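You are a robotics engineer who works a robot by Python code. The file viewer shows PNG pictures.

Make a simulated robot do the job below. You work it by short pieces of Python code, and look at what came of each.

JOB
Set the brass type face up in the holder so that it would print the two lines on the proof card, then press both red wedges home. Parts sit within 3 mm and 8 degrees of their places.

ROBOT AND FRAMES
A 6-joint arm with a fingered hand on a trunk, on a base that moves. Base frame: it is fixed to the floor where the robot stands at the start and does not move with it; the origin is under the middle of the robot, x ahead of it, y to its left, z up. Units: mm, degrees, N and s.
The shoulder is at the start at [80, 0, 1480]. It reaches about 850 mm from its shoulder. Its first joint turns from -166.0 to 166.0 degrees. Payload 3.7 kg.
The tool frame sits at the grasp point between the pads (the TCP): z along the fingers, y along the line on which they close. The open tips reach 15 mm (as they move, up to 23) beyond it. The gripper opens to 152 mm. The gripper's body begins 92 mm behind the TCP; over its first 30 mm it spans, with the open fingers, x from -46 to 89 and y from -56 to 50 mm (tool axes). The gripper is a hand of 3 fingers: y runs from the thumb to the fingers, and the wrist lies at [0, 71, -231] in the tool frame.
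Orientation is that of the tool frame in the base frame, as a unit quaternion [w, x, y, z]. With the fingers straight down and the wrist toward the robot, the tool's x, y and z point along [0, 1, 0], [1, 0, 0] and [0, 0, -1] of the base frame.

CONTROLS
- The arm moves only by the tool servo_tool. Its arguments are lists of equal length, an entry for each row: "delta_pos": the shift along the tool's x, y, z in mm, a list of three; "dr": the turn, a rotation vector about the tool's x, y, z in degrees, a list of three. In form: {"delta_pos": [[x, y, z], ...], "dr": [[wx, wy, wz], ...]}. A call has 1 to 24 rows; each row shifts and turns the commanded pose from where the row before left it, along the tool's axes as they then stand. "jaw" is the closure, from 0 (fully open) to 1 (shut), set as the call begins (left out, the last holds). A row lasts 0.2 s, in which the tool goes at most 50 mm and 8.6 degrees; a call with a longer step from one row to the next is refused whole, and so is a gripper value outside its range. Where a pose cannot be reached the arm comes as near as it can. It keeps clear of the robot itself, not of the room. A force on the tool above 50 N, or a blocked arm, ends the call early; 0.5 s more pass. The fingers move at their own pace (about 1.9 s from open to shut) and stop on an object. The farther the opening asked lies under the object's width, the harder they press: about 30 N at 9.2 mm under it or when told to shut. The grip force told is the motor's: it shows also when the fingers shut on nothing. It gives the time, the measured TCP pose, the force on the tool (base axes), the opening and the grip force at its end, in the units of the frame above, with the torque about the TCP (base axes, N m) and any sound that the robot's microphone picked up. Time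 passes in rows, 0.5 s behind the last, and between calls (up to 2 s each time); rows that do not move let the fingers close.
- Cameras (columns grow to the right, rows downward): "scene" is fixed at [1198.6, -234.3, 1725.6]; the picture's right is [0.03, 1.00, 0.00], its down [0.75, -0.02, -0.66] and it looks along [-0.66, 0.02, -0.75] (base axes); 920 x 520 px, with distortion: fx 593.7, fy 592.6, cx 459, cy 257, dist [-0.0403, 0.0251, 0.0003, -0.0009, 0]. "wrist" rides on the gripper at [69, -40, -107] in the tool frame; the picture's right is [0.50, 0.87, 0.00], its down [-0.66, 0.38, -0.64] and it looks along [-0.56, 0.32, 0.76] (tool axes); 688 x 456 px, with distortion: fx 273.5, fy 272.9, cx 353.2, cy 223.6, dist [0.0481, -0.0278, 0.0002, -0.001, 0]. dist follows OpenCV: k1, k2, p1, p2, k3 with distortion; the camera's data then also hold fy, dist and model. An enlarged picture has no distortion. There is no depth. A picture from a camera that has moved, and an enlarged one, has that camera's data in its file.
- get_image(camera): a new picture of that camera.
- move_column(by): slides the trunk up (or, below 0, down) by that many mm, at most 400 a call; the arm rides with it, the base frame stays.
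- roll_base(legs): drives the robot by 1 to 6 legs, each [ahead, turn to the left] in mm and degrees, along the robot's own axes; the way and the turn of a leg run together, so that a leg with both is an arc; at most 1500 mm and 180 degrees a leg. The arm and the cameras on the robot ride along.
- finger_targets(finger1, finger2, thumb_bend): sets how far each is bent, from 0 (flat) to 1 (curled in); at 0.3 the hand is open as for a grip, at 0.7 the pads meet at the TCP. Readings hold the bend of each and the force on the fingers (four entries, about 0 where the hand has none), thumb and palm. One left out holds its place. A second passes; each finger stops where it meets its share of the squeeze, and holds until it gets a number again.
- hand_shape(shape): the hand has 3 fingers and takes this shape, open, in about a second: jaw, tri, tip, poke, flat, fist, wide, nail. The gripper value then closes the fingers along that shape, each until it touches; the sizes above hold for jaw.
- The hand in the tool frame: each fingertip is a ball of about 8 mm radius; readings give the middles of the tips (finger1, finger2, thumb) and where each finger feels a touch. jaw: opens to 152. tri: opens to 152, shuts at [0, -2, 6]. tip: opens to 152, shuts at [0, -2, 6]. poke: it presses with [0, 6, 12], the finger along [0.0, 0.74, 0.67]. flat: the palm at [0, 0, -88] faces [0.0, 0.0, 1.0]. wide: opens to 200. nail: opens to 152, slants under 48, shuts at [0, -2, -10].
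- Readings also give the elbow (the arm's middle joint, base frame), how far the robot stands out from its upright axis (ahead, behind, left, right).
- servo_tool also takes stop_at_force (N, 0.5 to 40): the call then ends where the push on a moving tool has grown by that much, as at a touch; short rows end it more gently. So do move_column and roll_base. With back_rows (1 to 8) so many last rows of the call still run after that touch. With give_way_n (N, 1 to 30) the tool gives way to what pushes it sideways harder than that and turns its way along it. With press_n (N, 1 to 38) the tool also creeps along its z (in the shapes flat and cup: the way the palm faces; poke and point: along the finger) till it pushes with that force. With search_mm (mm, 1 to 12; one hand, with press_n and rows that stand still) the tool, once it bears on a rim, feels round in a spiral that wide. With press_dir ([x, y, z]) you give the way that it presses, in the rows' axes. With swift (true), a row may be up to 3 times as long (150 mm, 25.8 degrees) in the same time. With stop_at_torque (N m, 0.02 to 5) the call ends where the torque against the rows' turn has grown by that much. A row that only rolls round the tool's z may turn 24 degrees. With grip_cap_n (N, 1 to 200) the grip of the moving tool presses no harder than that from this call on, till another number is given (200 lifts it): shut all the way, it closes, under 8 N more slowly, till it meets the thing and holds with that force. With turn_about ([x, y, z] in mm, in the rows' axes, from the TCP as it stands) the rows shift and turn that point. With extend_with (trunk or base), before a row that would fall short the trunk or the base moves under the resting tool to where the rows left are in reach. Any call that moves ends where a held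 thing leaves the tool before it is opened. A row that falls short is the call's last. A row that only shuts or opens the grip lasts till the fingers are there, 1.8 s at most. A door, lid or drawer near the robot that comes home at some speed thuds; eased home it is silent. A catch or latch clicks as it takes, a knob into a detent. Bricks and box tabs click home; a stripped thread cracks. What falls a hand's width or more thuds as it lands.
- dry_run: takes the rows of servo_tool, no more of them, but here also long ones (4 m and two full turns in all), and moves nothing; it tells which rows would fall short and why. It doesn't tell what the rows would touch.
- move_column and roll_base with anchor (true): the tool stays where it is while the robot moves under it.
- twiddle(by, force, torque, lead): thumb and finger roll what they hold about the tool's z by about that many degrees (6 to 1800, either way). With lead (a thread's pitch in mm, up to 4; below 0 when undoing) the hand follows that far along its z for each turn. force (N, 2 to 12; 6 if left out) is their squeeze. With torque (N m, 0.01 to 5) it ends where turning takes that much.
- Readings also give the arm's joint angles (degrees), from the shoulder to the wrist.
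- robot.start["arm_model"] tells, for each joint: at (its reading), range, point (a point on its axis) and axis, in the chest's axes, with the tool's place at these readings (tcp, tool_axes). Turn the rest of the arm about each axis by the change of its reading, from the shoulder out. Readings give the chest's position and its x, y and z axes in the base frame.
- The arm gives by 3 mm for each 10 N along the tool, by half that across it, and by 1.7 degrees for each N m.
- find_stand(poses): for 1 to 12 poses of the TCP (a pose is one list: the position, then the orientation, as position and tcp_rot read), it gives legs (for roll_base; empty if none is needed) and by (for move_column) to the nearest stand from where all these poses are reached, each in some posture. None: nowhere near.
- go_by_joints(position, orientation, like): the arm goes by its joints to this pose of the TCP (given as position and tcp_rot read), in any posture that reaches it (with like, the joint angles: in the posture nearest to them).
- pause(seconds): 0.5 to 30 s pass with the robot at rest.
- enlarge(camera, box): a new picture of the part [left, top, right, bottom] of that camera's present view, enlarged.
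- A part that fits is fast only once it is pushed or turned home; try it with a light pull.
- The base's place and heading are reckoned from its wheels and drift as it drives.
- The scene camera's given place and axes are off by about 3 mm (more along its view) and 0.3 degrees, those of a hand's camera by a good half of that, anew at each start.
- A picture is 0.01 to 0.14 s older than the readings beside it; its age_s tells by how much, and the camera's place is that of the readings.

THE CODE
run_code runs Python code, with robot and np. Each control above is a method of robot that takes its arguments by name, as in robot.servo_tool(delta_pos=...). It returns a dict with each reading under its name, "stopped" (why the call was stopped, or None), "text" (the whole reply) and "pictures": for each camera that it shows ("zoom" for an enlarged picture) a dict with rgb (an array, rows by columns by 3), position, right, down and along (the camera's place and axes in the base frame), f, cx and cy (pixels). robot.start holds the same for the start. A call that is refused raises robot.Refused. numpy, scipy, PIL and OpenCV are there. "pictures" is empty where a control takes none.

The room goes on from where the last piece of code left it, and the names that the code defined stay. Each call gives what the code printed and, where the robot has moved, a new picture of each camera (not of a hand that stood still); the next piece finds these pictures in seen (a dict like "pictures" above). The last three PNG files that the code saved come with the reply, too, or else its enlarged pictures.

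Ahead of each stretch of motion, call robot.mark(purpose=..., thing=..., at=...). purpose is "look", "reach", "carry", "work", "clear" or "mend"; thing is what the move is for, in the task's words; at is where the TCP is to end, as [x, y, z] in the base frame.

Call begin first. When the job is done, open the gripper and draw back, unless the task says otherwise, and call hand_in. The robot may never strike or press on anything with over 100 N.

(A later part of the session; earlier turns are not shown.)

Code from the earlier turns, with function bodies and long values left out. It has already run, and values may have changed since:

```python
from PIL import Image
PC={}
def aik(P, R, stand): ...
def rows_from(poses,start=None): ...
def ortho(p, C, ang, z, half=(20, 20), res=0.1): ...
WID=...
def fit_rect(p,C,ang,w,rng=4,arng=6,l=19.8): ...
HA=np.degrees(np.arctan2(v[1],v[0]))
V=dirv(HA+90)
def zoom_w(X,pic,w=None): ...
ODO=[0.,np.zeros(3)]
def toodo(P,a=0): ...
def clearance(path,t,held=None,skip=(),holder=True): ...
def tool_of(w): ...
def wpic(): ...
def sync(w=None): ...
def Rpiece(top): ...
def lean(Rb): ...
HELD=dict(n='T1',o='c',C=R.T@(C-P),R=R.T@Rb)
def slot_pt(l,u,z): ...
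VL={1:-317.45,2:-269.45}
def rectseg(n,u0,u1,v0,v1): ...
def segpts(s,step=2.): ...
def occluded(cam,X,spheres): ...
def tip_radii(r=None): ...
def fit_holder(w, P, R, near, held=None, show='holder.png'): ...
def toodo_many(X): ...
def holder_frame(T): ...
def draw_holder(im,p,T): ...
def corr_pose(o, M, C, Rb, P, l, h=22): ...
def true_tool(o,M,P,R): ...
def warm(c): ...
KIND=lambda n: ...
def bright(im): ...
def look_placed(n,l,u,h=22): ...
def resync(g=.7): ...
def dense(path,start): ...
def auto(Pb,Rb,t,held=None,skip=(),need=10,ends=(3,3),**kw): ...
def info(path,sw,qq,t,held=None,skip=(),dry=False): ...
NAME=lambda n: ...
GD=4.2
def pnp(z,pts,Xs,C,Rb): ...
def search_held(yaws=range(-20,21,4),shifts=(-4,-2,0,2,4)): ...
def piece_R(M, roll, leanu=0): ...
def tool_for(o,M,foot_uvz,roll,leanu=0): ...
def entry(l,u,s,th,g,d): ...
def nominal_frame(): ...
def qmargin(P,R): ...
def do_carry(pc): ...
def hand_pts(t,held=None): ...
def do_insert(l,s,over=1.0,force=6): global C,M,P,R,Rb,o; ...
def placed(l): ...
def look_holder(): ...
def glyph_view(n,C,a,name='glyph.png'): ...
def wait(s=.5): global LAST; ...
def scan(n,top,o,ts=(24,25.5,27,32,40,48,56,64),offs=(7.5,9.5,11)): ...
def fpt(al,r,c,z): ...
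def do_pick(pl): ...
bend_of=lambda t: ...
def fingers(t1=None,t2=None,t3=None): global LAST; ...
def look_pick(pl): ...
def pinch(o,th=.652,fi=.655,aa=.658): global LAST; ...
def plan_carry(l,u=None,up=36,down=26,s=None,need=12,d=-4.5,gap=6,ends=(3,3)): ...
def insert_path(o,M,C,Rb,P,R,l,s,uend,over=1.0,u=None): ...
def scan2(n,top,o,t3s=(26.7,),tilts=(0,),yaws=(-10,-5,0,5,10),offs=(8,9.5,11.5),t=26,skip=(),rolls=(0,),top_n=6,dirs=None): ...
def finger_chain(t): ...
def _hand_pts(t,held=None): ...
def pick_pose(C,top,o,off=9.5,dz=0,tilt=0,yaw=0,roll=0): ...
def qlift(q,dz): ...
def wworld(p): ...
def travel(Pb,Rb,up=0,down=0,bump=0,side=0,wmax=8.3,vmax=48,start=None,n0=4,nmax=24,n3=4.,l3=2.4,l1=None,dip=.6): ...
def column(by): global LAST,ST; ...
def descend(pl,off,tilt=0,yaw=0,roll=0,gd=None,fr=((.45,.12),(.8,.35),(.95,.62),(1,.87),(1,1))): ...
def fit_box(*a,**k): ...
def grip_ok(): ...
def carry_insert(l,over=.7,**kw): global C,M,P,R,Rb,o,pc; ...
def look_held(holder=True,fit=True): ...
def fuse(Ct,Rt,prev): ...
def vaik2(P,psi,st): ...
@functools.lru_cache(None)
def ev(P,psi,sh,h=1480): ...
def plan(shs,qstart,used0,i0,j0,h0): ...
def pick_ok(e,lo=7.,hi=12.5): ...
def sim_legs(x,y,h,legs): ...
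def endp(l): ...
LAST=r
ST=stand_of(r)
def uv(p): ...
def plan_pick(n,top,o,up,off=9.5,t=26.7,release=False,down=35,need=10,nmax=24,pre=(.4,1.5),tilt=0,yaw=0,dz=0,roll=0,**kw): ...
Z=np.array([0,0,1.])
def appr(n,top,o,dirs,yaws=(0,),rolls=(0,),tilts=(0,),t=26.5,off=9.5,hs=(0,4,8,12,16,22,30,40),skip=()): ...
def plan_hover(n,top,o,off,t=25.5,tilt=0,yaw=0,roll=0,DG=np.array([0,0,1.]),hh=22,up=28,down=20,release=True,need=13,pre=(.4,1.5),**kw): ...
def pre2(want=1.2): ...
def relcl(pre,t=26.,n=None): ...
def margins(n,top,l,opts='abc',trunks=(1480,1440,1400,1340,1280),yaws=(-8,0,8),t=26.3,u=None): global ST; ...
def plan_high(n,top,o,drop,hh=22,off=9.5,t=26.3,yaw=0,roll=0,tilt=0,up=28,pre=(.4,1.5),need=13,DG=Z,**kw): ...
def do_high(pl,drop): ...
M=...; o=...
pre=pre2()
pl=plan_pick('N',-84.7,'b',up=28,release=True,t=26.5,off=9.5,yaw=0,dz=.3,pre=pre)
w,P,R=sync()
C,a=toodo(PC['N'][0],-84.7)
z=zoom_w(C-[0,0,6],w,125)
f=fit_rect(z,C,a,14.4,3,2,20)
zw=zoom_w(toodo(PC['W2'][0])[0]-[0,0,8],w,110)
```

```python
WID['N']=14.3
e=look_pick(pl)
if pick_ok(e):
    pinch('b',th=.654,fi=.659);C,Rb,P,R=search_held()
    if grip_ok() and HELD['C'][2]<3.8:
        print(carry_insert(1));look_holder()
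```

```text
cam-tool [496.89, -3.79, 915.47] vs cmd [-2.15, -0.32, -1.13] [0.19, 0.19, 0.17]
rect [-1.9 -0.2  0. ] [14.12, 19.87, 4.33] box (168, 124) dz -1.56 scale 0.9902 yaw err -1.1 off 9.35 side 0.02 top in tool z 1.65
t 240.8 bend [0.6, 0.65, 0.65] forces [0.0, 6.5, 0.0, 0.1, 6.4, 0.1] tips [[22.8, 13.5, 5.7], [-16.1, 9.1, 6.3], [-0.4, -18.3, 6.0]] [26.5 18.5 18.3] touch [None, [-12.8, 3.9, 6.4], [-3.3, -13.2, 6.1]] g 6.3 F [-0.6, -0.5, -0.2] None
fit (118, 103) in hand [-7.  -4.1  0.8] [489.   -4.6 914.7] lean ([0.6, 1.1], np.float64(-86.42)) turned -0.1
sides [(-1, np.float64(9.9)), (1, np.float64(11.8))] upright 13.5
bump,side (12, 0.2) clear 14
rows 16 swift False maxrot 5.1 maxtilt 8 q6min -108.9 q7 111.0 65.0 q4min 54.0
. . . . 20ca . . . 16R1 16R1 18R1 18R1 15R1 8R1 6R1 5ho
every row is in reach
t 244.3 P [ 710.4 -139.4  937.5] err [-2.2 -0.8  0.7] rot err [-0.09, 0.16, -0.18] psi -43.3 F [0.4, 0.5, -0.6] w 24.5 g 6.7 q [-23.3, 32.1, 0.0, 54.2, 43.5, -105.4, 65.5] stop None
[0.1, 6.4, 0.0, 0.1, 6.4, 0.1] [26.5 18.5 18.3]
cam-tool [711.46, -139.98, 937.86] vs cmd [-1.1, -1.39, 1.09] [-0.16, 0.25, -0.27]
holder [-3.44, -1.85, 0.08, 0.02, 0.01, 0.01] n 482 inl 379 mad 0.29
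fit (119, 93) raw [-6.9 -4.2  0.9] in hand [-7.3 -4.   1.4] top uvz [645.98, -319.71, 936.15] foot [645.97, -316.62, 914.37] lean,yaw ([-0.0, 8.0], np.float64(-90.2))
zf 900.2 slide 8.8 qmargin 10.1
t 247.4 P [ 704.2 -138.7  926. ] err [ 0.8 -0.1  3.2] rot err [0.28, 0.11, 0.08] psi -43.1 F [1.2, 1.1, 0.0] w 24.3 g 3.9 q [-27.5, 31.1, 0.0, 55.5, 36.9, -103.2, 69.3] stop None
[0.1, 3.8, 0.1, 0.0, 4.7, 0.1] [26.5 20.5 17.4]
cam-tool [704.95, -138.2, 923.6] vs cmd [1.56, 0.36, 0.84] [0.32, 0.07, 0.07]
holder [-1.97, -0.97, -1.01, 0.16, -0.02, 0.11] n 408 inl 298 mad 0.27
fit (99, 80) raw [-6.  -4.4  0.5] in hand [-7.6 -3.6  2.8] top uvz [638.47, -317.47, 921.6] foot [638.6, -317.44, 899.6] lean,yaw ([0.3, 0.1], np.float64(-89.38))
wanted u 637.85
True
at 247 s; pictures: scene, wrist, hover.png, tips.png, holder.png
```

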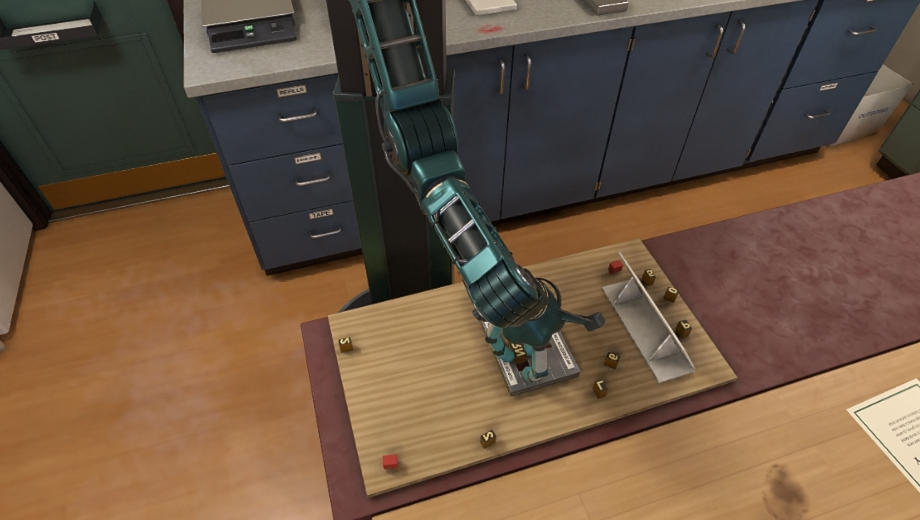

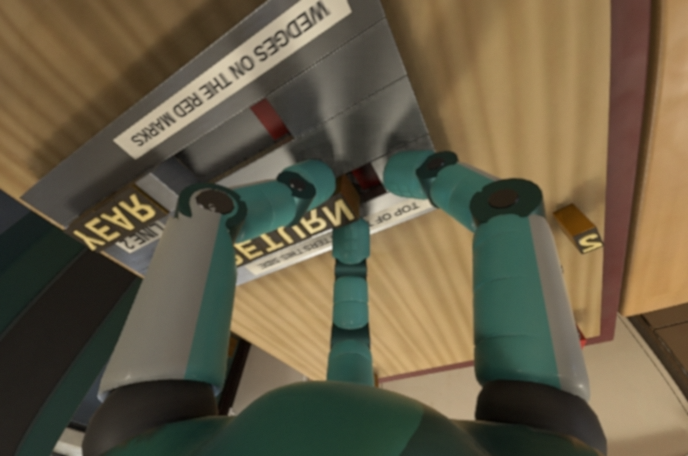

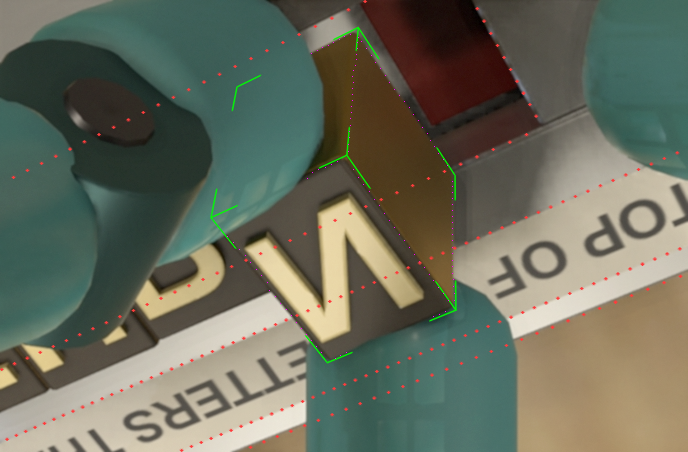

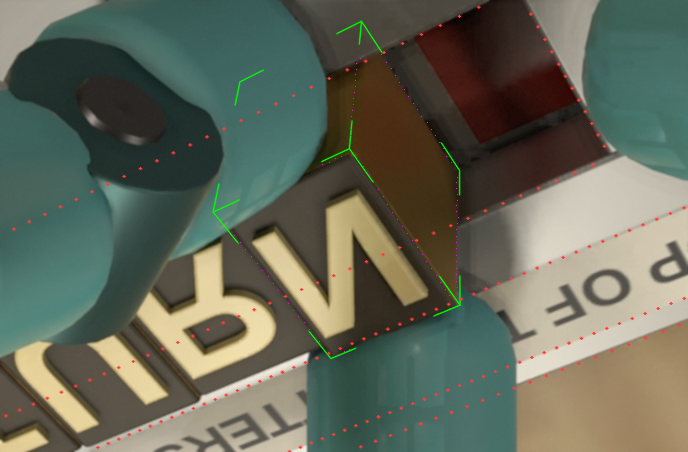

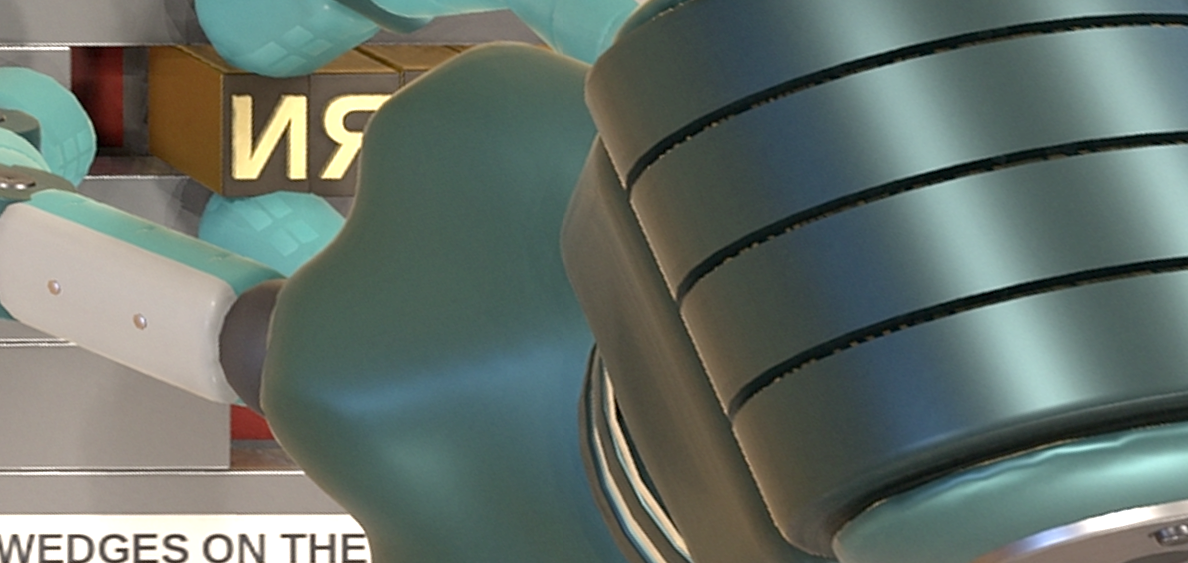

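```python
placed(1)
dv=float(np.clip(VL[1]-(M.T@(P-o))[1],-2,2));pre=(dv*.3*V+.5*Z,dv*V+2*Z);print(dv)
pl=plan_pick('S2',118.5,'b',up=28,release=True,t=26.5,off=9.5,yaw=0,dz=.3,pre=pre)
if pl['ok'] and min(pl['cl'])>=2:
    e=do_pick(pl);look_holder();print(e,pick_ok(e))
```

```text
-0.87508802676507
bump,side (0, 0) clear 12
rows 24 swift True maxrot 15.3 maxtilt 32 q6min -108.3 q7 71.0 -111.0 q4min 46.0
1ho 3R1 6R1 18R1 17N 14N 20ho 18ho 19ho 22ho 23ho 22ho 21ho 19ho 18ho 18ho 22ho 18S2 12S2 17S2 18S2 9S2 3S2 4S2
every row is in reach
t 252.6 P [ 824.1 -204.3  916.4] err [ 0.1 -1.4 -0.2] rot err [-0.31, 0.09, -0.18] psi 147.6 F [0.2, -0.6, -0.7] w 35.7 g 0.0 q [-29.7, 35.1, 0.0, 46.4, -37.7, -63.0, -110.9] stop None
[[22.8, 13.5, 5.7], [-22.8, 12.7, 5.5], [0.0, -26.7, 6.2]] [0.6, 0.61, 0.61] [0.0, 0.0, 0.0, 0.0, 0.0, 0.0]
cam-tool [823.77, -204.31, 918.14] vs cmd [-0.22, -1.41, 1.54] [-0.48, 0.02, -0.33]
rect [-1.  -0.1  0. ] [12.15, 20.04, 4.9] box (168, 123) dz 1.42 scale 1.0111 yaw err -0.3 off 9.26 side 1.42 top in tool z 3.64
(np.float64(9.256899643130664), np.float64(1.4212192261677488), np.float64(3.6358455727632872)) True
at 253 s; pictures: scene, wrist, pick.png, holder.png
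```

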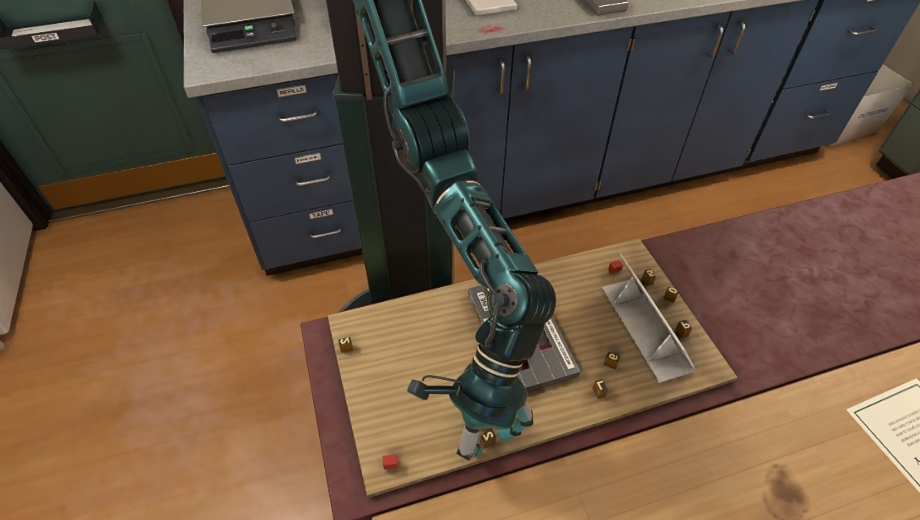

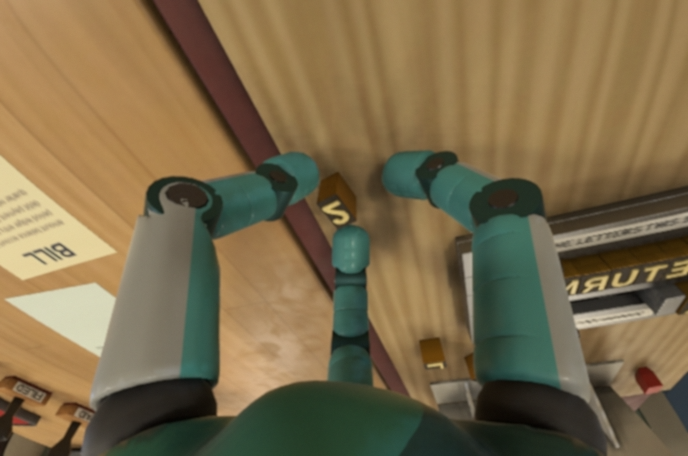

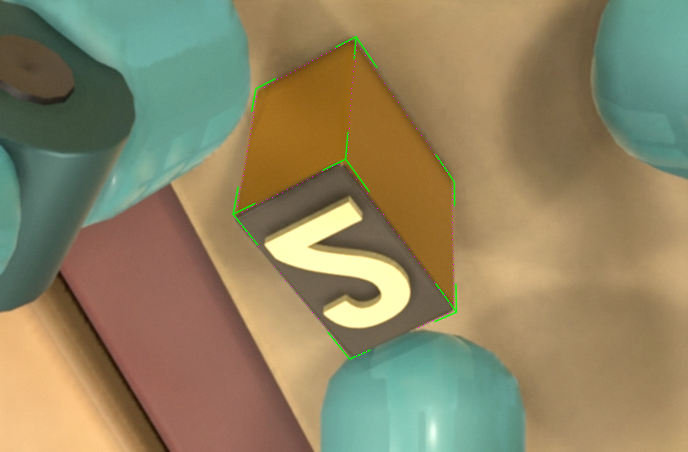

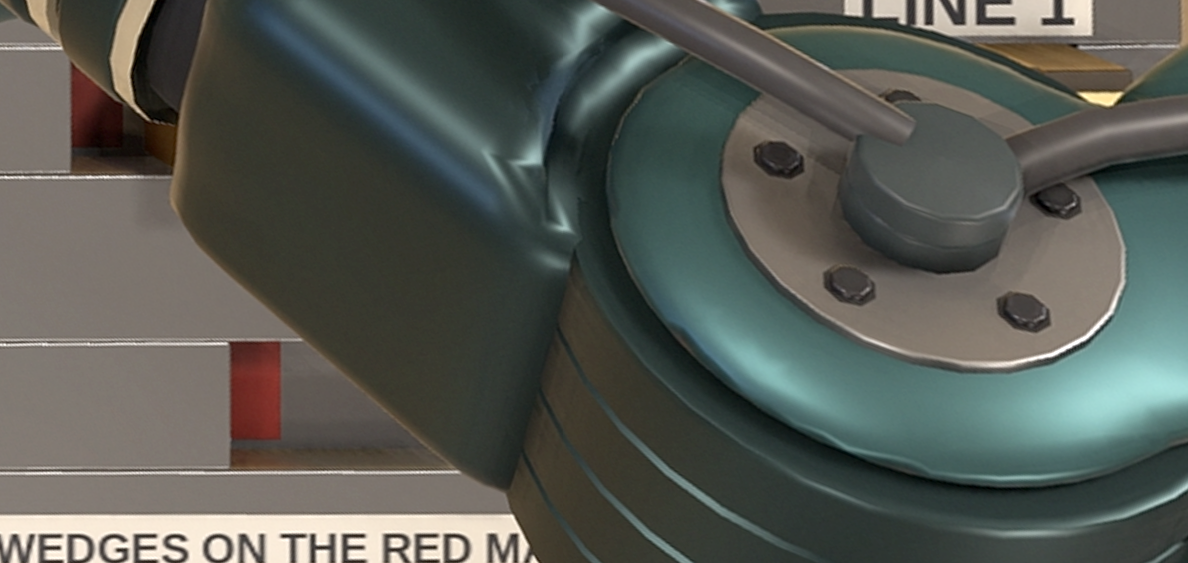

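```python
WID['S2']=WID['S1']=12.1
pinch('b',th=.654,fi=.659);C,Rb,P,R=search_held()
if grip_ok() and HELD['C'][2]<3.9:
    print(carry_insert(2,s=1));look_holder()
```

```text
t 253.9 bend [0.6, 0.64, 0.64] forces [0.0, 6.0, 0.0, 0.1, 6.1, 0.0] tips [[22.8, 13.5, 5.7], [-16.2, 8.7, 7.0], [0.1, -17.6, 5.9]] [26.5 18.4 17.6] touch [None, [-13.3, 3.6, 7.3], [-3.4, -13.3, 6.6]] g 6.2 F [0.0, 0.0, -0.2] None
fit (110, 98) in hand [-7.8 -2.8  3.4] [ 830.2 -199.3  914.8] lean ([0.2, 4.7], np.float64(117.97)) turned 0.8
sides [(1, np.float64(10.2))] upright 12.4
bump,side (0, 0) clear 18
rows 22 swift True maxrot 15.8 maxtilt 34 q6min -108.8 q7 -112.0 90.0 q4min 48.0
. . . . . . . . . . . . . . 24ho 23ho 24R1 . 18G2 10G2 6G2 5ho
every row is in reach
t 258.5 P [ 638.6 -103.5  938.4] err [-1.1 -0.8 -0.7] rot err [0.0, 0.13, 0.5] psi -43.9 F [0.7, -0.9, -0.8] w 23.8 g 5.4 q [-42.1, 23.7, 0.0, 73.0, 28.8, -105.0, 89.6] stop None
[0.0, 5.4, 0.0, 0.0, 5.5, 0.1] [26.5 18.4 17.8]
cam-tool [637.52, -102.92, 937.18] vs cmd [-2.17, -0.21, -1.87] [0.0, 0.14, 0.51]
holder [-3.39, -0.33, 0.01, 1.1, -0.01, 0.3] n 342 inl 243 mad 0.35
fit (116, 102) raw [-8.2 -2.1  4.2] in hand [-7.2 -2.6  2.7] top uvz [584.95, -267.52, 934.5] foot [584.79, -270.99, 912.77] lean,yaw ([-0.3, -9.0], np.float64(-90.85))
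zf 899.2 slide 8.3 qmargin 10.1
t 261.3 P [ 630.  -107.8  925.5] err [-2.1 -0.9 -0.5] rot err [0.21, -0.04, 0.16] psi -44.0 F [1.1, -1.8, -0.4] w 22.7 g 6.4 q [-37.5, 19.6, 0.0, 75.7, 36.2, -103.2, 83.2] stop None
[0.0, 6.3, 0.0, 0.0, 5.3, 0.1] [26.5 20.  17.2]
cam-tool [632.03, -106.61, 923.86] vs cmd [-0.04, 0.28, -2.13] [0.29, -0.1, 0.22]
holder [-2.15, -0.87, -1.32, 0.27, 0.0, 0.16] n 342 inl 257 mad 0.34
fit (87, 60) raw [-6.4 -4.   2.8] in hand [-7.6 -3.5  4.4] top uvz [576.93, -268.0, 920.48] foot [577.13, -270.82, 898.66] lean,yaw ([0.3, -7.4], np.float64(-88.7))
wanted u 577.15
True
at 261 s; pictures: scene, wrist, hover.png, tips.png, holder.png
```

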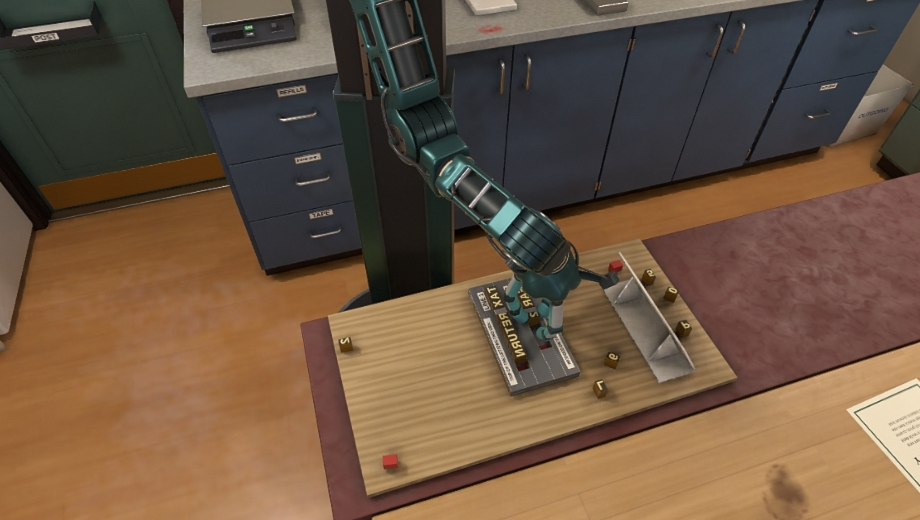

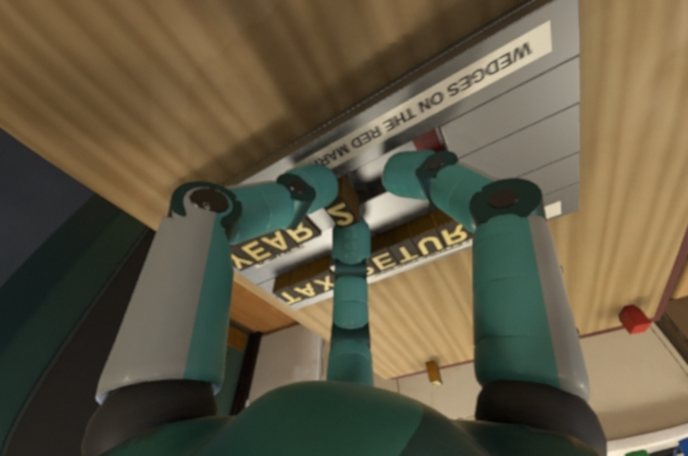

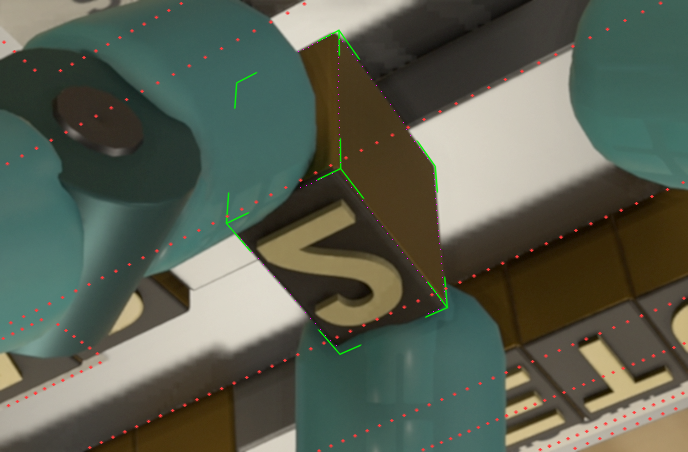

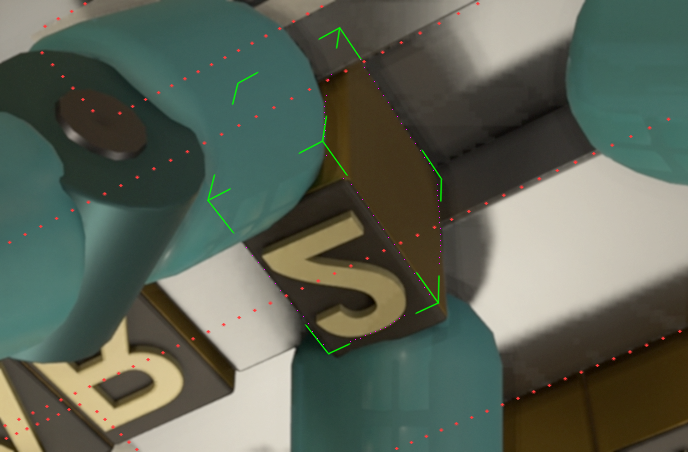

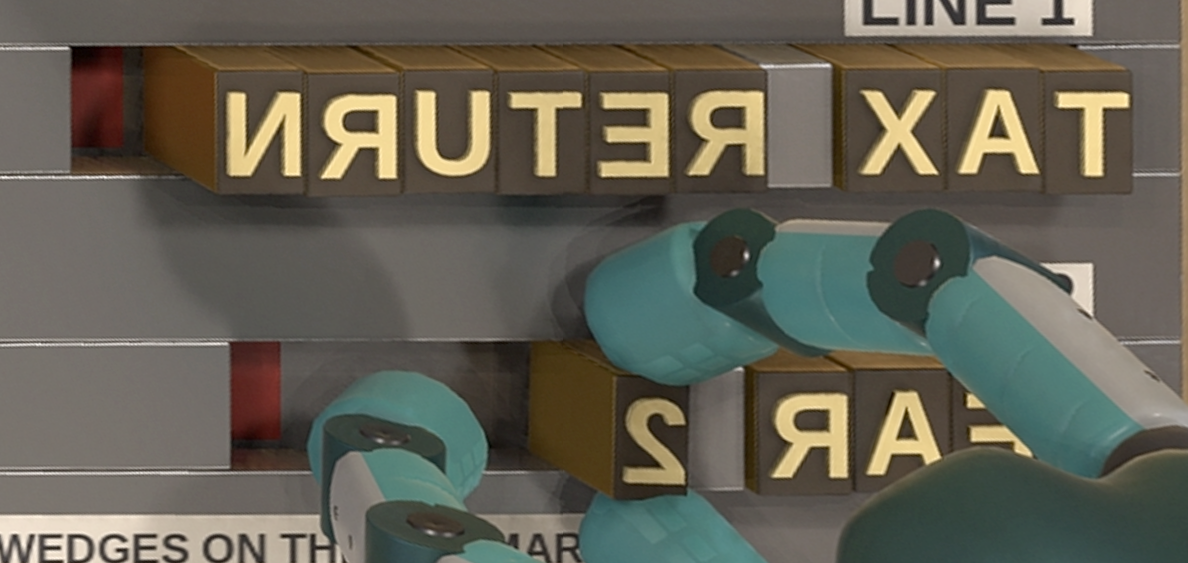

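```python
placed(2)
scan2('n0',238.1,'b',t3s=(26.,20,34),t=26.,yaws=(-8,-4,0,4,8),rolls=(-6,-3,0,3,6),tilts=(-8,-4,0,4,8),offs=(9.5,),top_n=12)
print()
scan2('n0',58.1,'a',t3s=(26.,),t=26.,yaws=(-4,0,4),offs=(9.5,),top_n=3)
```

```text
n0 (6, 26.0, 0, -6, 4, 9.5, np.float64(-19.7), [(6, 'n5'), (10, 'n5'), (15, 'n5'), (22, 'card'), (28, 'card')])
n0 (6, 20, 0, -6, 4, 9.5, np.float64(-19.7), [(6, 'n5'), (10, 'n5'), (15, 'n5'), (23, 'n5'), (30, 'card')])
n0 (6, 26.0, 0, -6, 8, 9.5, np.float64(-24.4), [(6, 'n5'), (11, 'n5'), (16, 'n5'), (23, 'n5'), (30, 'card')])
n0 (7, 26.0, 4, -6, 8, 9.5, np.float64(-27.3), [(7, 'n5'), (12, 'card'), (16, 'card'), (21, 'card'), (26, 'card')])
n0 (6, 20, 0, -6, 8, 9.5, np.float64(-24.4), [(6, 'n5'), (11, 'n5'), (16, 'n5'), (23, 'n5'), (32, 'card')])
n0 (7, 20, 4, -6, 8, 9.5, np.float64(-27.3), [(7, 'n5'), (12, 'n5'), (17, 'n5'), (22, 'card'), (27, 'card')])
n0 (6, 34, 0, -6, 8, 9.5, np.float64(-24.4), [(6, 'card'), (10, 'card'), (15, 'card'), (20, 'card'), (25, 'card')])
n0 (5, 26.0, 0, -6, 0, 9.5, np.float64(-15.4), [(5, 'n5'), (10, 'n5'), (15, 'n5'), (21, 'card'), (26, 'card')])
n0 (5, 20, 0, -6, 0, 9.5, np.float64(-15.4), [(5, 'n5'), (10, 'n5'), (15, 'n5'), (22, 'n5'), (28, 'card')])
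n0 (5, 26.0, 0, -3, 8, 9.5, np.float64(-9.9), [(5, 'n5'), (10, 'n5'), (15, 'n5'), (22, 'n5'), (28, 'card')])
n0 (6, 26.0, 4, -3, 8, 9.5, np.float64(-13.2), [(6, 'n5'), (11, 'n5'), (15, 'card'), (20, 'card'), (24, 'card')])
n0 (5, 20, 0, -3, 8, 9.5, np.float64(-9.9), [(5, 'n5'), (10, 'n5'), (15, 'n5'), (22, 'n5'), (30, 'n5')])

n0 (10, 26.0, 0, 0, 0, 9.5, np.float64(-65.4), [(10, 'n5'), (12, 'n5'), (15, 'n5'), (21, 'n5'), (29, 'n5')])
n0 (8, 26.0, 0, 0, -4, 9.5, np.float64(-59.9), [(8, 'n5'), (11, 'n5'), (14, 'n5'), (20, 'n5'), (28, 'n5')])
n0 (11, 26.0, 0, 0, 4, 9.5, np.float64(-70.9), [(11, 'card'), (13, 'n5'), (16, 'n5'), (22, 'n5'), (29, 'card')])
at 261 s; pictures: none, as the robot has not moved
```

```python
def marg2(n,top,op,l,u,trunk=None,tilts=(0,),yaws=(0,),rolls=(0,),t=26.):
    global ST
    ST0=ST;C,a=toodo(PC[n][0],top);o0,M0=nominal_frame()
    if trunk: ST=(*ST0[:3],trunk)
    for ti in tilts:
      for ro in rolls:
        s=''
        for y in yaws:
            Pg,Rg=pick_pose(C,a,op,9.5,2,ti,y,ro);c=min(clearance([(Pg,Rg),(Pg+10*Z,Rg),(Pg+20*Z,Rg)],t,skip=(n,)))
            s+=f' y{y}: {qmargin(Pg,Rg):.0f}/{c[0]}{c[1][:2]} q7 {aik(Pg,Rg,ST)[0][6]:.0f}'
        Cp=o0+M0@[u,VL[l],922];Pp,Rp=pick_pose(Cp,HA-90+ODO[0],op,8,2,ti,0,ro)
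        s+=f' | place {qmargin(Pp,Rp):.0f} {clearance([(Pp,Rp)],t,skip=(n,),holder=False)}'
        print(n,op,'tilt',ti,'roll',ro,s)
    ST=ST0
marg2('n0',238.1,'b',2,590,tilts=(-4,0,4,8),rolls=(0,-2),yaws=(0,4,8))
marg2('S1',-75.1,'b',2,602,tilts=(-15,-10,-5,0,10),rolls=(0,-5,5),yaws=(-8,0))
marg2('n6',61.2,'a',2,614,tilts=(-15,-10,0,10,15),yaws=(-8,0))
```

```text
n0 b tilt -4 roll 0  y0: 13/1n5 q7 141 y4: 10/2n5 q7 134 y8: 6/3n5 q7 127 | place 14 [(2, 'E1')]
n0 b tilt -4 roll -2  y0: 4/2n5 q7 139 y4: 1/3n5 q7 131 y8: -3/4n5 q7 124 | place 14 [(3, 'E1')]
n0 b tilt 0 roll 0  y0: 12/2n5 q7 136 y4: 8/3n5 q7 129 y8: 4/4n5 q7 122 | place 13 [(2, 'E1')]
n0 b tilt 0 roll -2  y0: 3/3n5 q7 134 y4: -1/4n5 q7 124 y8: -5/5n5 q7 119 | place 13 [(3, 'E1')]
n0 b tilt 4 roll 0  y0: 9/3ca q7 131 y4: 5/4n5 q7 124 y8: 0/4n5 q7 113 | place 12 [(2, 'E1')]
n0 b tilt 4 roll -2  y0: 1/3ca q7 127 y4: -4/5n5 q7 120 y8: -9/5n5 q7 115 | place 12 [(3, 'S2')]
n0 b tilt 8 roll 0  y0: 5/1ca q7 125 y4: -0/3ca q7 113 y8: -5/5ca q7 108 | place 11 [(3, 'E1')]
n0 b tilt 8 roll -2  y0: -4/1ca q7 120 y4: -8/3ca q7 116 y8: -14/5ca q7 111 | place 11 [(3, 'S2')]
S1 b tilt -15 roll 0  y-8: -4/155W1 q7 38 y0: -6/154W1 q7 31 | place 21 [(1, 'T2')]
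S1 b tilt -15 roll -5  y-8: -1/155W1 q7 40 y0: -4/153W1 q7 33 | place 20 [(3, 'T2')]
S1 b tilt -15 roll 5  y-8: -5/155W1 q7 37 y0: -8/154W1 q7 30 | place 21 [(-1, 'T2')]
S1 b tilt -10 roll 0  y-8: -6/151W1 q7 42 y0: -8/150W1 q7 35 | place 18 [(1, 'T2')]
S1 b tilt -10 roll -5  y-8: -4/151W1 q7 43 y0: -6/150W1 q7 37 | place 17 [(3, 'T2')]
S1 b tilt -10 roll 5  y-8: -7/152W1 q7 40 y0: -10/151W1 q7 33 | place 18 [(-1, 'T2')]
S1 b tilt -5 roll 0  y-8: -7/145W1 q7 45 y0: -10/144W1 q7 37 | place 15 [(2, 'T2')]
S1 b tilt -5 roll -5  y-8: -6/145W1 q7 47 y0: -8/144W1 q7 40 | place 15 [(4, 'T2')]
S1 b tilt -5 roll 5  y-8: -9/146W1 q7 43 y0: -11/145W1 q7 35 | place 15 [(0, 'T2')]
S1 b tilt 0 roll 0  y-8: -9/139W1 q7 47 y0: -11/138W1 q7 40 | place 14 [(2, 'T2')]
S1 b tilt 0 roll -5  y-8: -7/138W1 q7 50 y0: -10/138W1 q7 42 | place 14 [(4, 'T2')]
S1 b tilt 0 roll 5  y-8: -10/140W1 q7 45 y0: -12/139W1 q7 37 | place 13 [(0, 'T2')]
S1 b tilt 10 roll 0  y-8: -9/128W1 q7 51 y0: -11/127W1 q7 43 | place 13 [(3, 'T2')]
S1 b tilt 10 roll -5  y-8: -8/127W1 q7 54 y0: -11/126W1 q7 47 | place 14 [(5, 'T2')]
S1 b tilt 10 roll 5  y-8: -10/128W1 q7 48 y0: -12/127W1 q7 40 | place 12 [(1, 'T2')]
n6 a tilt -15 roll 0  y-8: -96/18ca q7 60 y0: -106/18ho q7 54 | place 34 [(1, 'U')]
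n6 a tilt -10 roll 0  y-8: -78/13ca q7 61 y0: -88/19ca q7 55 | place 29 [(1, 'U')]
n6 a tilt 0 roll 0  y-8: -45/7ca q7 64 y0: -56/12ca q7 58 | place 22 [(2, 'U')]
n6 a tilt 10 roll 0  y-8: -21/6ca q7 68 y0: -32/11ca q7 63 | place 18 [(3, 'U')]
n6 a tilt 15 roll 0  y-8: -12/3ca q7 71 y0: -23/8ca q7 66 | place 16 [(3, 'U')]
at 261 s; pictures: none, as the robot has not moved
```

```python
pre=pre2();relcl(pre)
pl=plan_hover('n0',238.1,'b',9.5,t=25.7,yaw=4,tilt=1,hh=22,down=45,pre=pre,need=13)
```

```text
dv -1.4
line1 [(6, 'E1'), (6, 'E1'), (6, 'E1')] all [(1, 'S2'), (1, 'S2'), (3, 'S2')]
bump,side (60, 0) clear 16
rows 17 swift False maxrot 6.8 maxtilt 10 q6min -107.9 q7 85.0 134.0 q4min 41.0
1ho 3ho 6S2 19S2 . . . . . . 22ca . . . . 18n0 12n0
every row is in reach
at 261 s; pictures: scene, wrist
```

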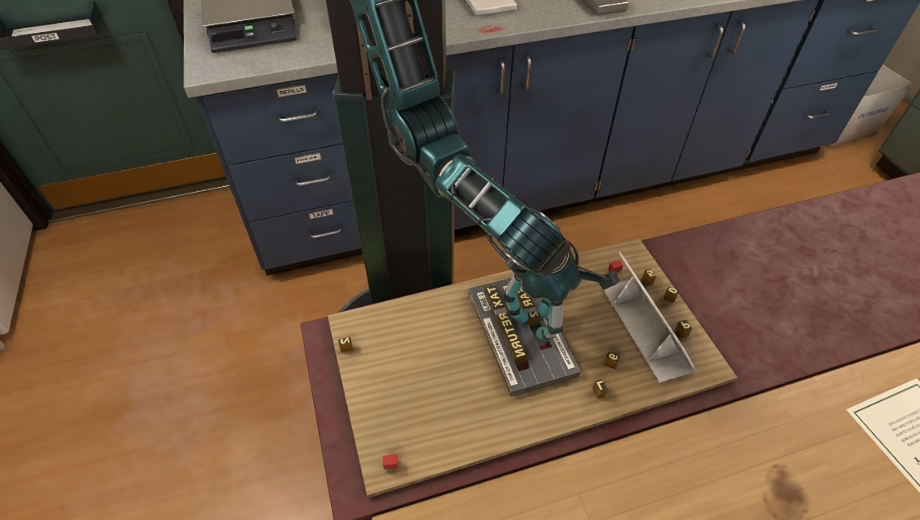

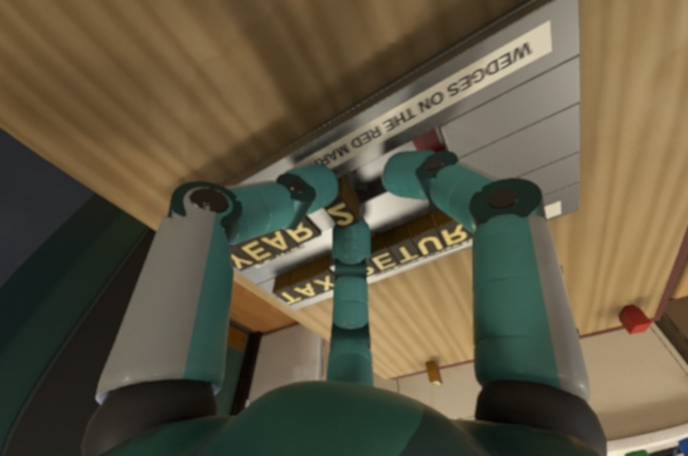

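```python
dp,dr=rows_from(pl['path']+[(pl['Pg']+[0,0,-2],pl['path'][-1][1])]);txt=robot.dry_run(delta_pos=dp,dr=dr)['text'];print(txt[:200])
if txt.startswith('every row'):
    e=do_pick(pl);print(e);look_holder()
```

```text
every row is in reach
fingertips at the last pose, as now bent (base frame): [[610.0, 123.0, 907.0], [570.0, 125.0, 907.0], [586.0, 152.0, 909.0]]
t 265.8 P [588.  135.7 938.2] err [0.1 1.2 0.1] rot err [-0.32, -0.04, 0.3] psi -88.3 F [0.1, 0.2, -0.4] w 35.0 g 0.0 q [-63.2, 41.0, 0.0, 39.7, 28.7, -49.3, 134.1] stop None
[[22.3, 13.3, 5.7], [-22.6, 13.0, 6.0], [0.2, -24.9, 6.3]] [0.61, 0.61, 0.61] [0.0, 0.0, 0.0, 0.0, 0.0, 0.1]
cam-tool [587.78, 134.99, 938.48] vs cmd [-0.1, 0.49, 0.35] [-0.23, -0.09, 0.23]
rect [-3.4 -1.6  0. ] [11.83, 19.95, 4.83] box (177, 133) dz 0.43 scale 1.0041 yaw err -4.6 off 11.18 side 4.29 top in tool z 24.28
(np.float64(11.180998995577346), np.float64(4.293360036647556), np.float64(24.284523465909842))
at 266 s; pictures: scene, wrist, pick.png, holder.png
```

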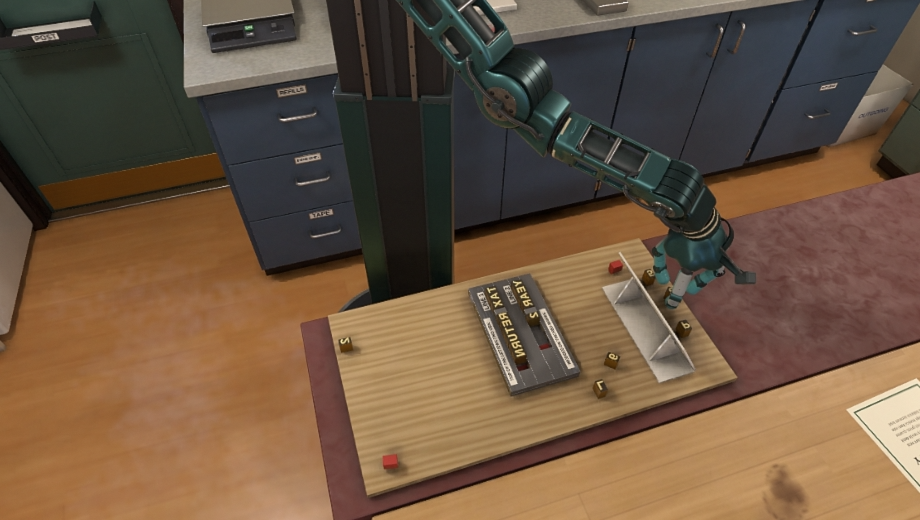

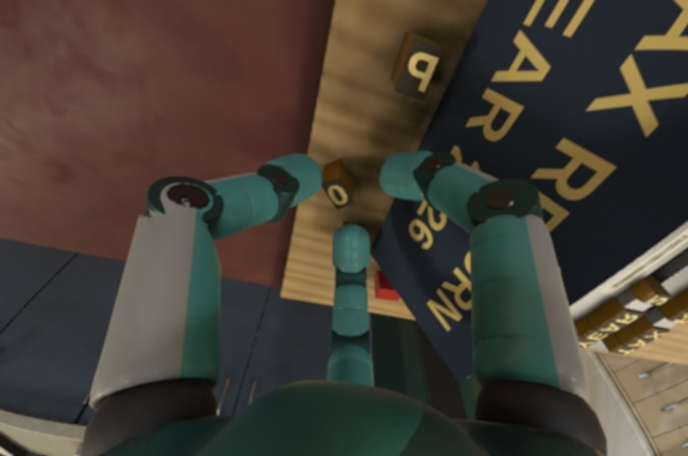

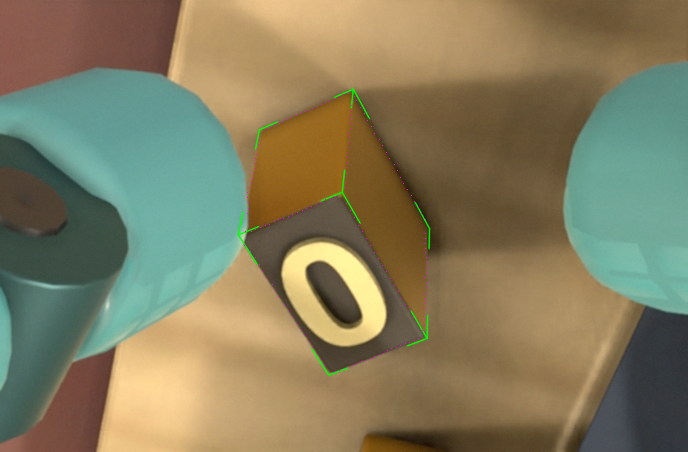

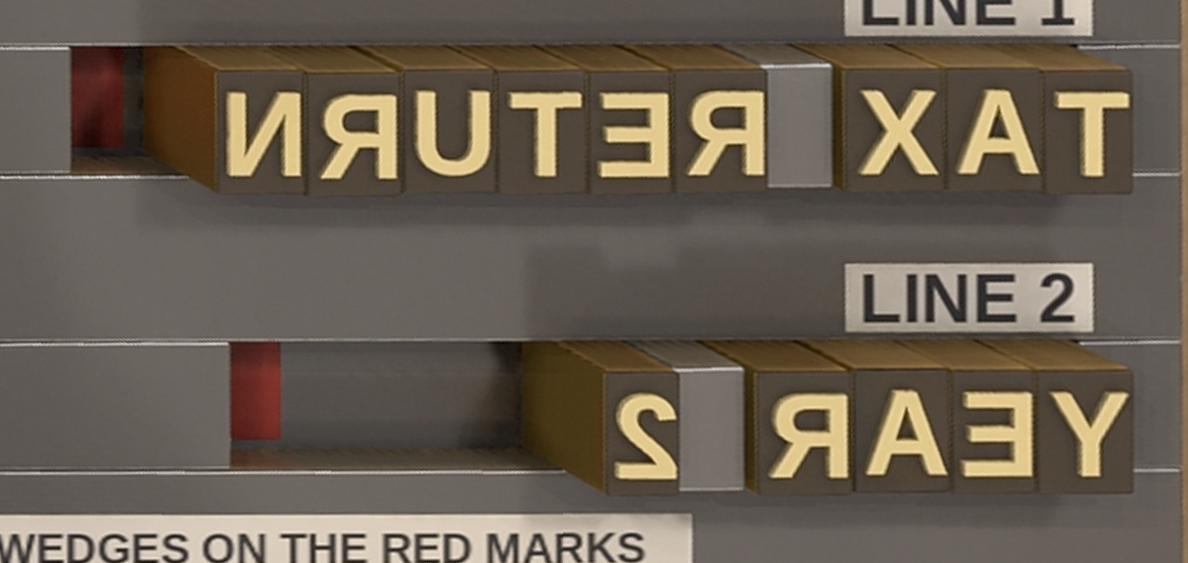

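```python
w=wpic();P,R=tool_of(w);Cn=P+R@HELD['C'];an=lean(R@HELD['R'])[1]
z=zoom_w(Cn,w,115)
ims=[ortho(z,Cn,an,Cn[2]+dz,(14,12),.05) for dz in (0,.6,1.2)]
im=bright(np.hstack(ims));H,W=ims[0].shape[:2]
for k in range(3): im[H//2,k*W:(k+1)*W]=[255,0,0];im[:,k*W+W//2]=[255,0,0]
Image.fromarray(im).save('g0.png');print(H,W)
```

```text
480 560
at 266 s; pictures: g0.png
```

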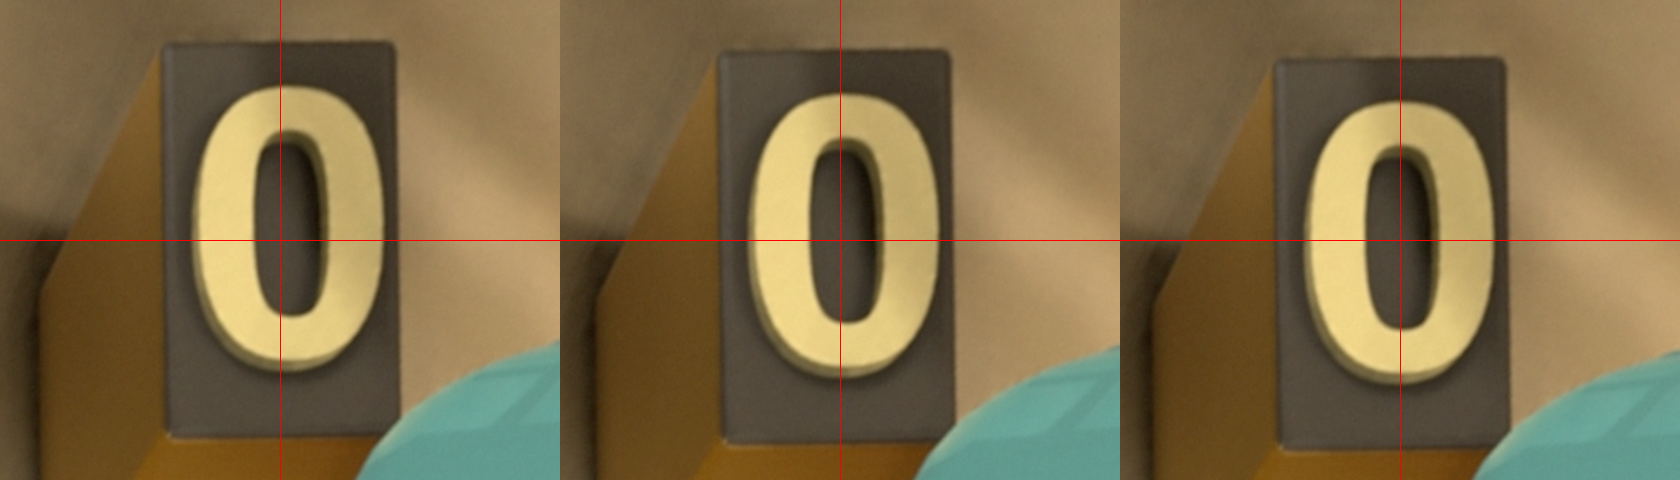

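```python
WID['n0']=11.9
e=descend(pl,9.5,1,4,0,gd=GD-.3,fr=((.5,.18),(.92,.48),(1,.8),(1,1)));print(e,pick_ok(e))
```

```text
[(8, 'n0'), (2, 'n0'), (-1, 'n0'), (-1, 'n0')]
t 267.2 P [583.9 131.9 915.5] err [-0.7 -0.3 -0.5] rot err [-0.56, -0.12, 0.0] psi -89.2 F [0.5, -0.4, 1.0] w 35.0 g 0.0 q [-63.5, 42.1, 0.0, 32.3, 30.9, -43.3, 131.3] stop None
[0.0, 0.4, 0.0, 0.0, 0.0, 0.0]
cam-tool [585.51, 131.6, 915.93] vs cmd [0.95, -0.64, -0.06] [-0.45, -0.13, -0.13]
rect [-1.5 -2.   0. ] [11.9, 19.88, 4.09] box (165, 107) dz 0.26 scale 1.0042 yaw err -3.9 off 9.27 side -0.45 top in tool z 1.82
(np.float64(9.27494735831833), np.float64(-0.4528822818526666), np.float64(1.818082046263612)) True
at 267 s; pictures: scene, wrist, pick.png
```

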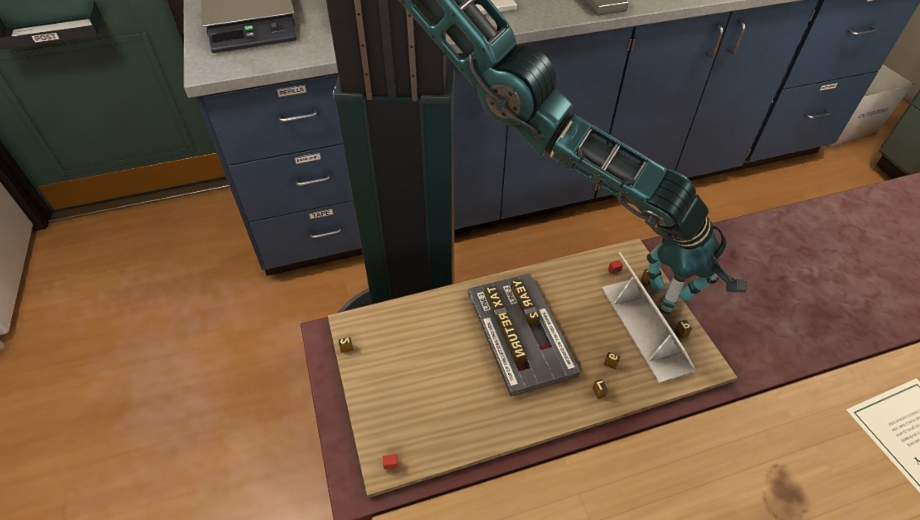

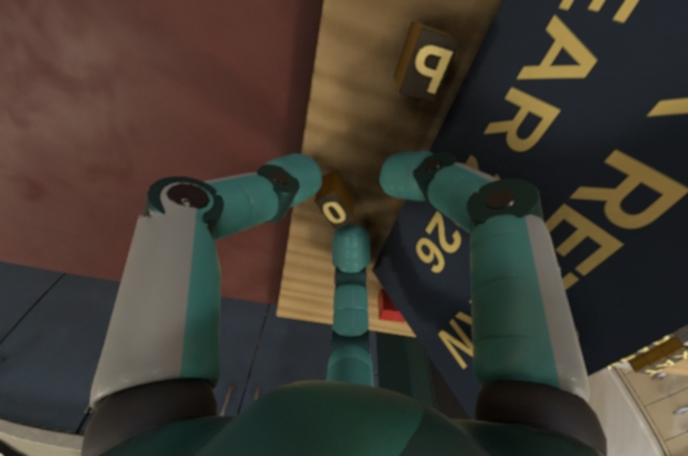

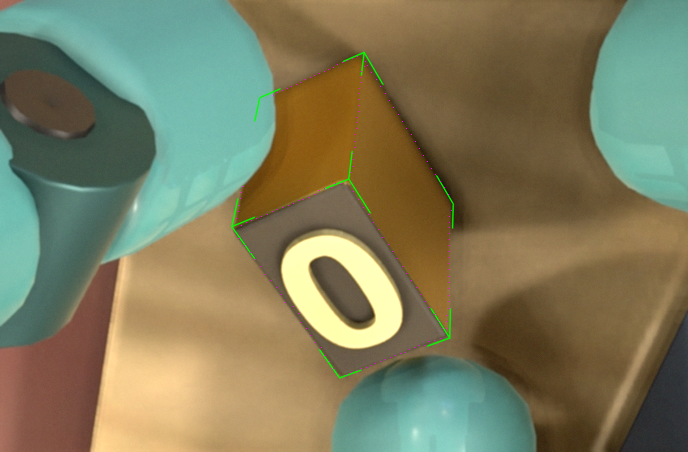

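```python
print(LAST.get('touch'),LAST['fingertips'])
z=robot.enlarge(camera='scene',box=[590,240,743,326])['pictures']['zoom'];Image.fromarray(bright(z['rgb'])).save('n5.png')
```

```text
[None, [-38.9, 21.3, 1.3], None] [[22.3, 13.3, 5.7], [-22.6, 13.0, 6.0], [0.2, -24.9, 6.3]]
at 267 s; pictures: n5.png
```

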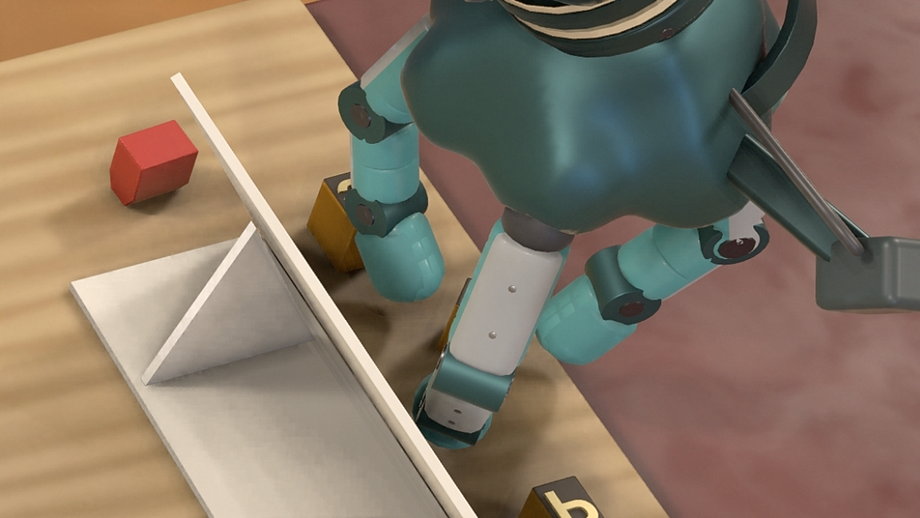

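```python
pinch('b',th=.654,fi=.659);C,Rb,P,R=search_held();print(grip_ok())
z=robot.enlarge(camera='scene',box=[590,240,743,326])['pictures']['zoom'];Image.fromarray(bright(z['rgb'])).save('n5.png')
pc=plan_carry(2,s=1,up=55,need=13)
```

```text
t 268.5 bend [0.61, 0.65, 0.64] forces [0.1, 6.9, 0.1, 0.0, 6.7, 0.0] tips [[22.3, 13.3, 5.7], [-16.1, 8.7, 6.8], [-0.2, -19.6, 6.9]] [26.  18.3 19.6] touch [None, [-13.4, 3.6, 6.1], [-2.6, -14.2, 5.6]] g 6.6 F [-0.9, -0.2, 0.0] None
fit (122, 91) in hand [-6.9 -3.3  1.3] [578.3 134.6 914.4] lean ([-0.1, 1.6], np.float64(-121.71)) turned 1.5
True
sides [(1, np.float64(9.9))] upright 11.9
bump,side (85, 0) clear 18
rows 17 swift False maxrot 7.6 maxtilt 14 q6min -108.9 q7 133.0 85.0 q4min 37.0
11n5 23ca . . . . . . . . . . . 18S2 8S2 6S2 4S2
every row is in reach
at 269 s; pictures: scene, wrist, tips.png, n5.png
```

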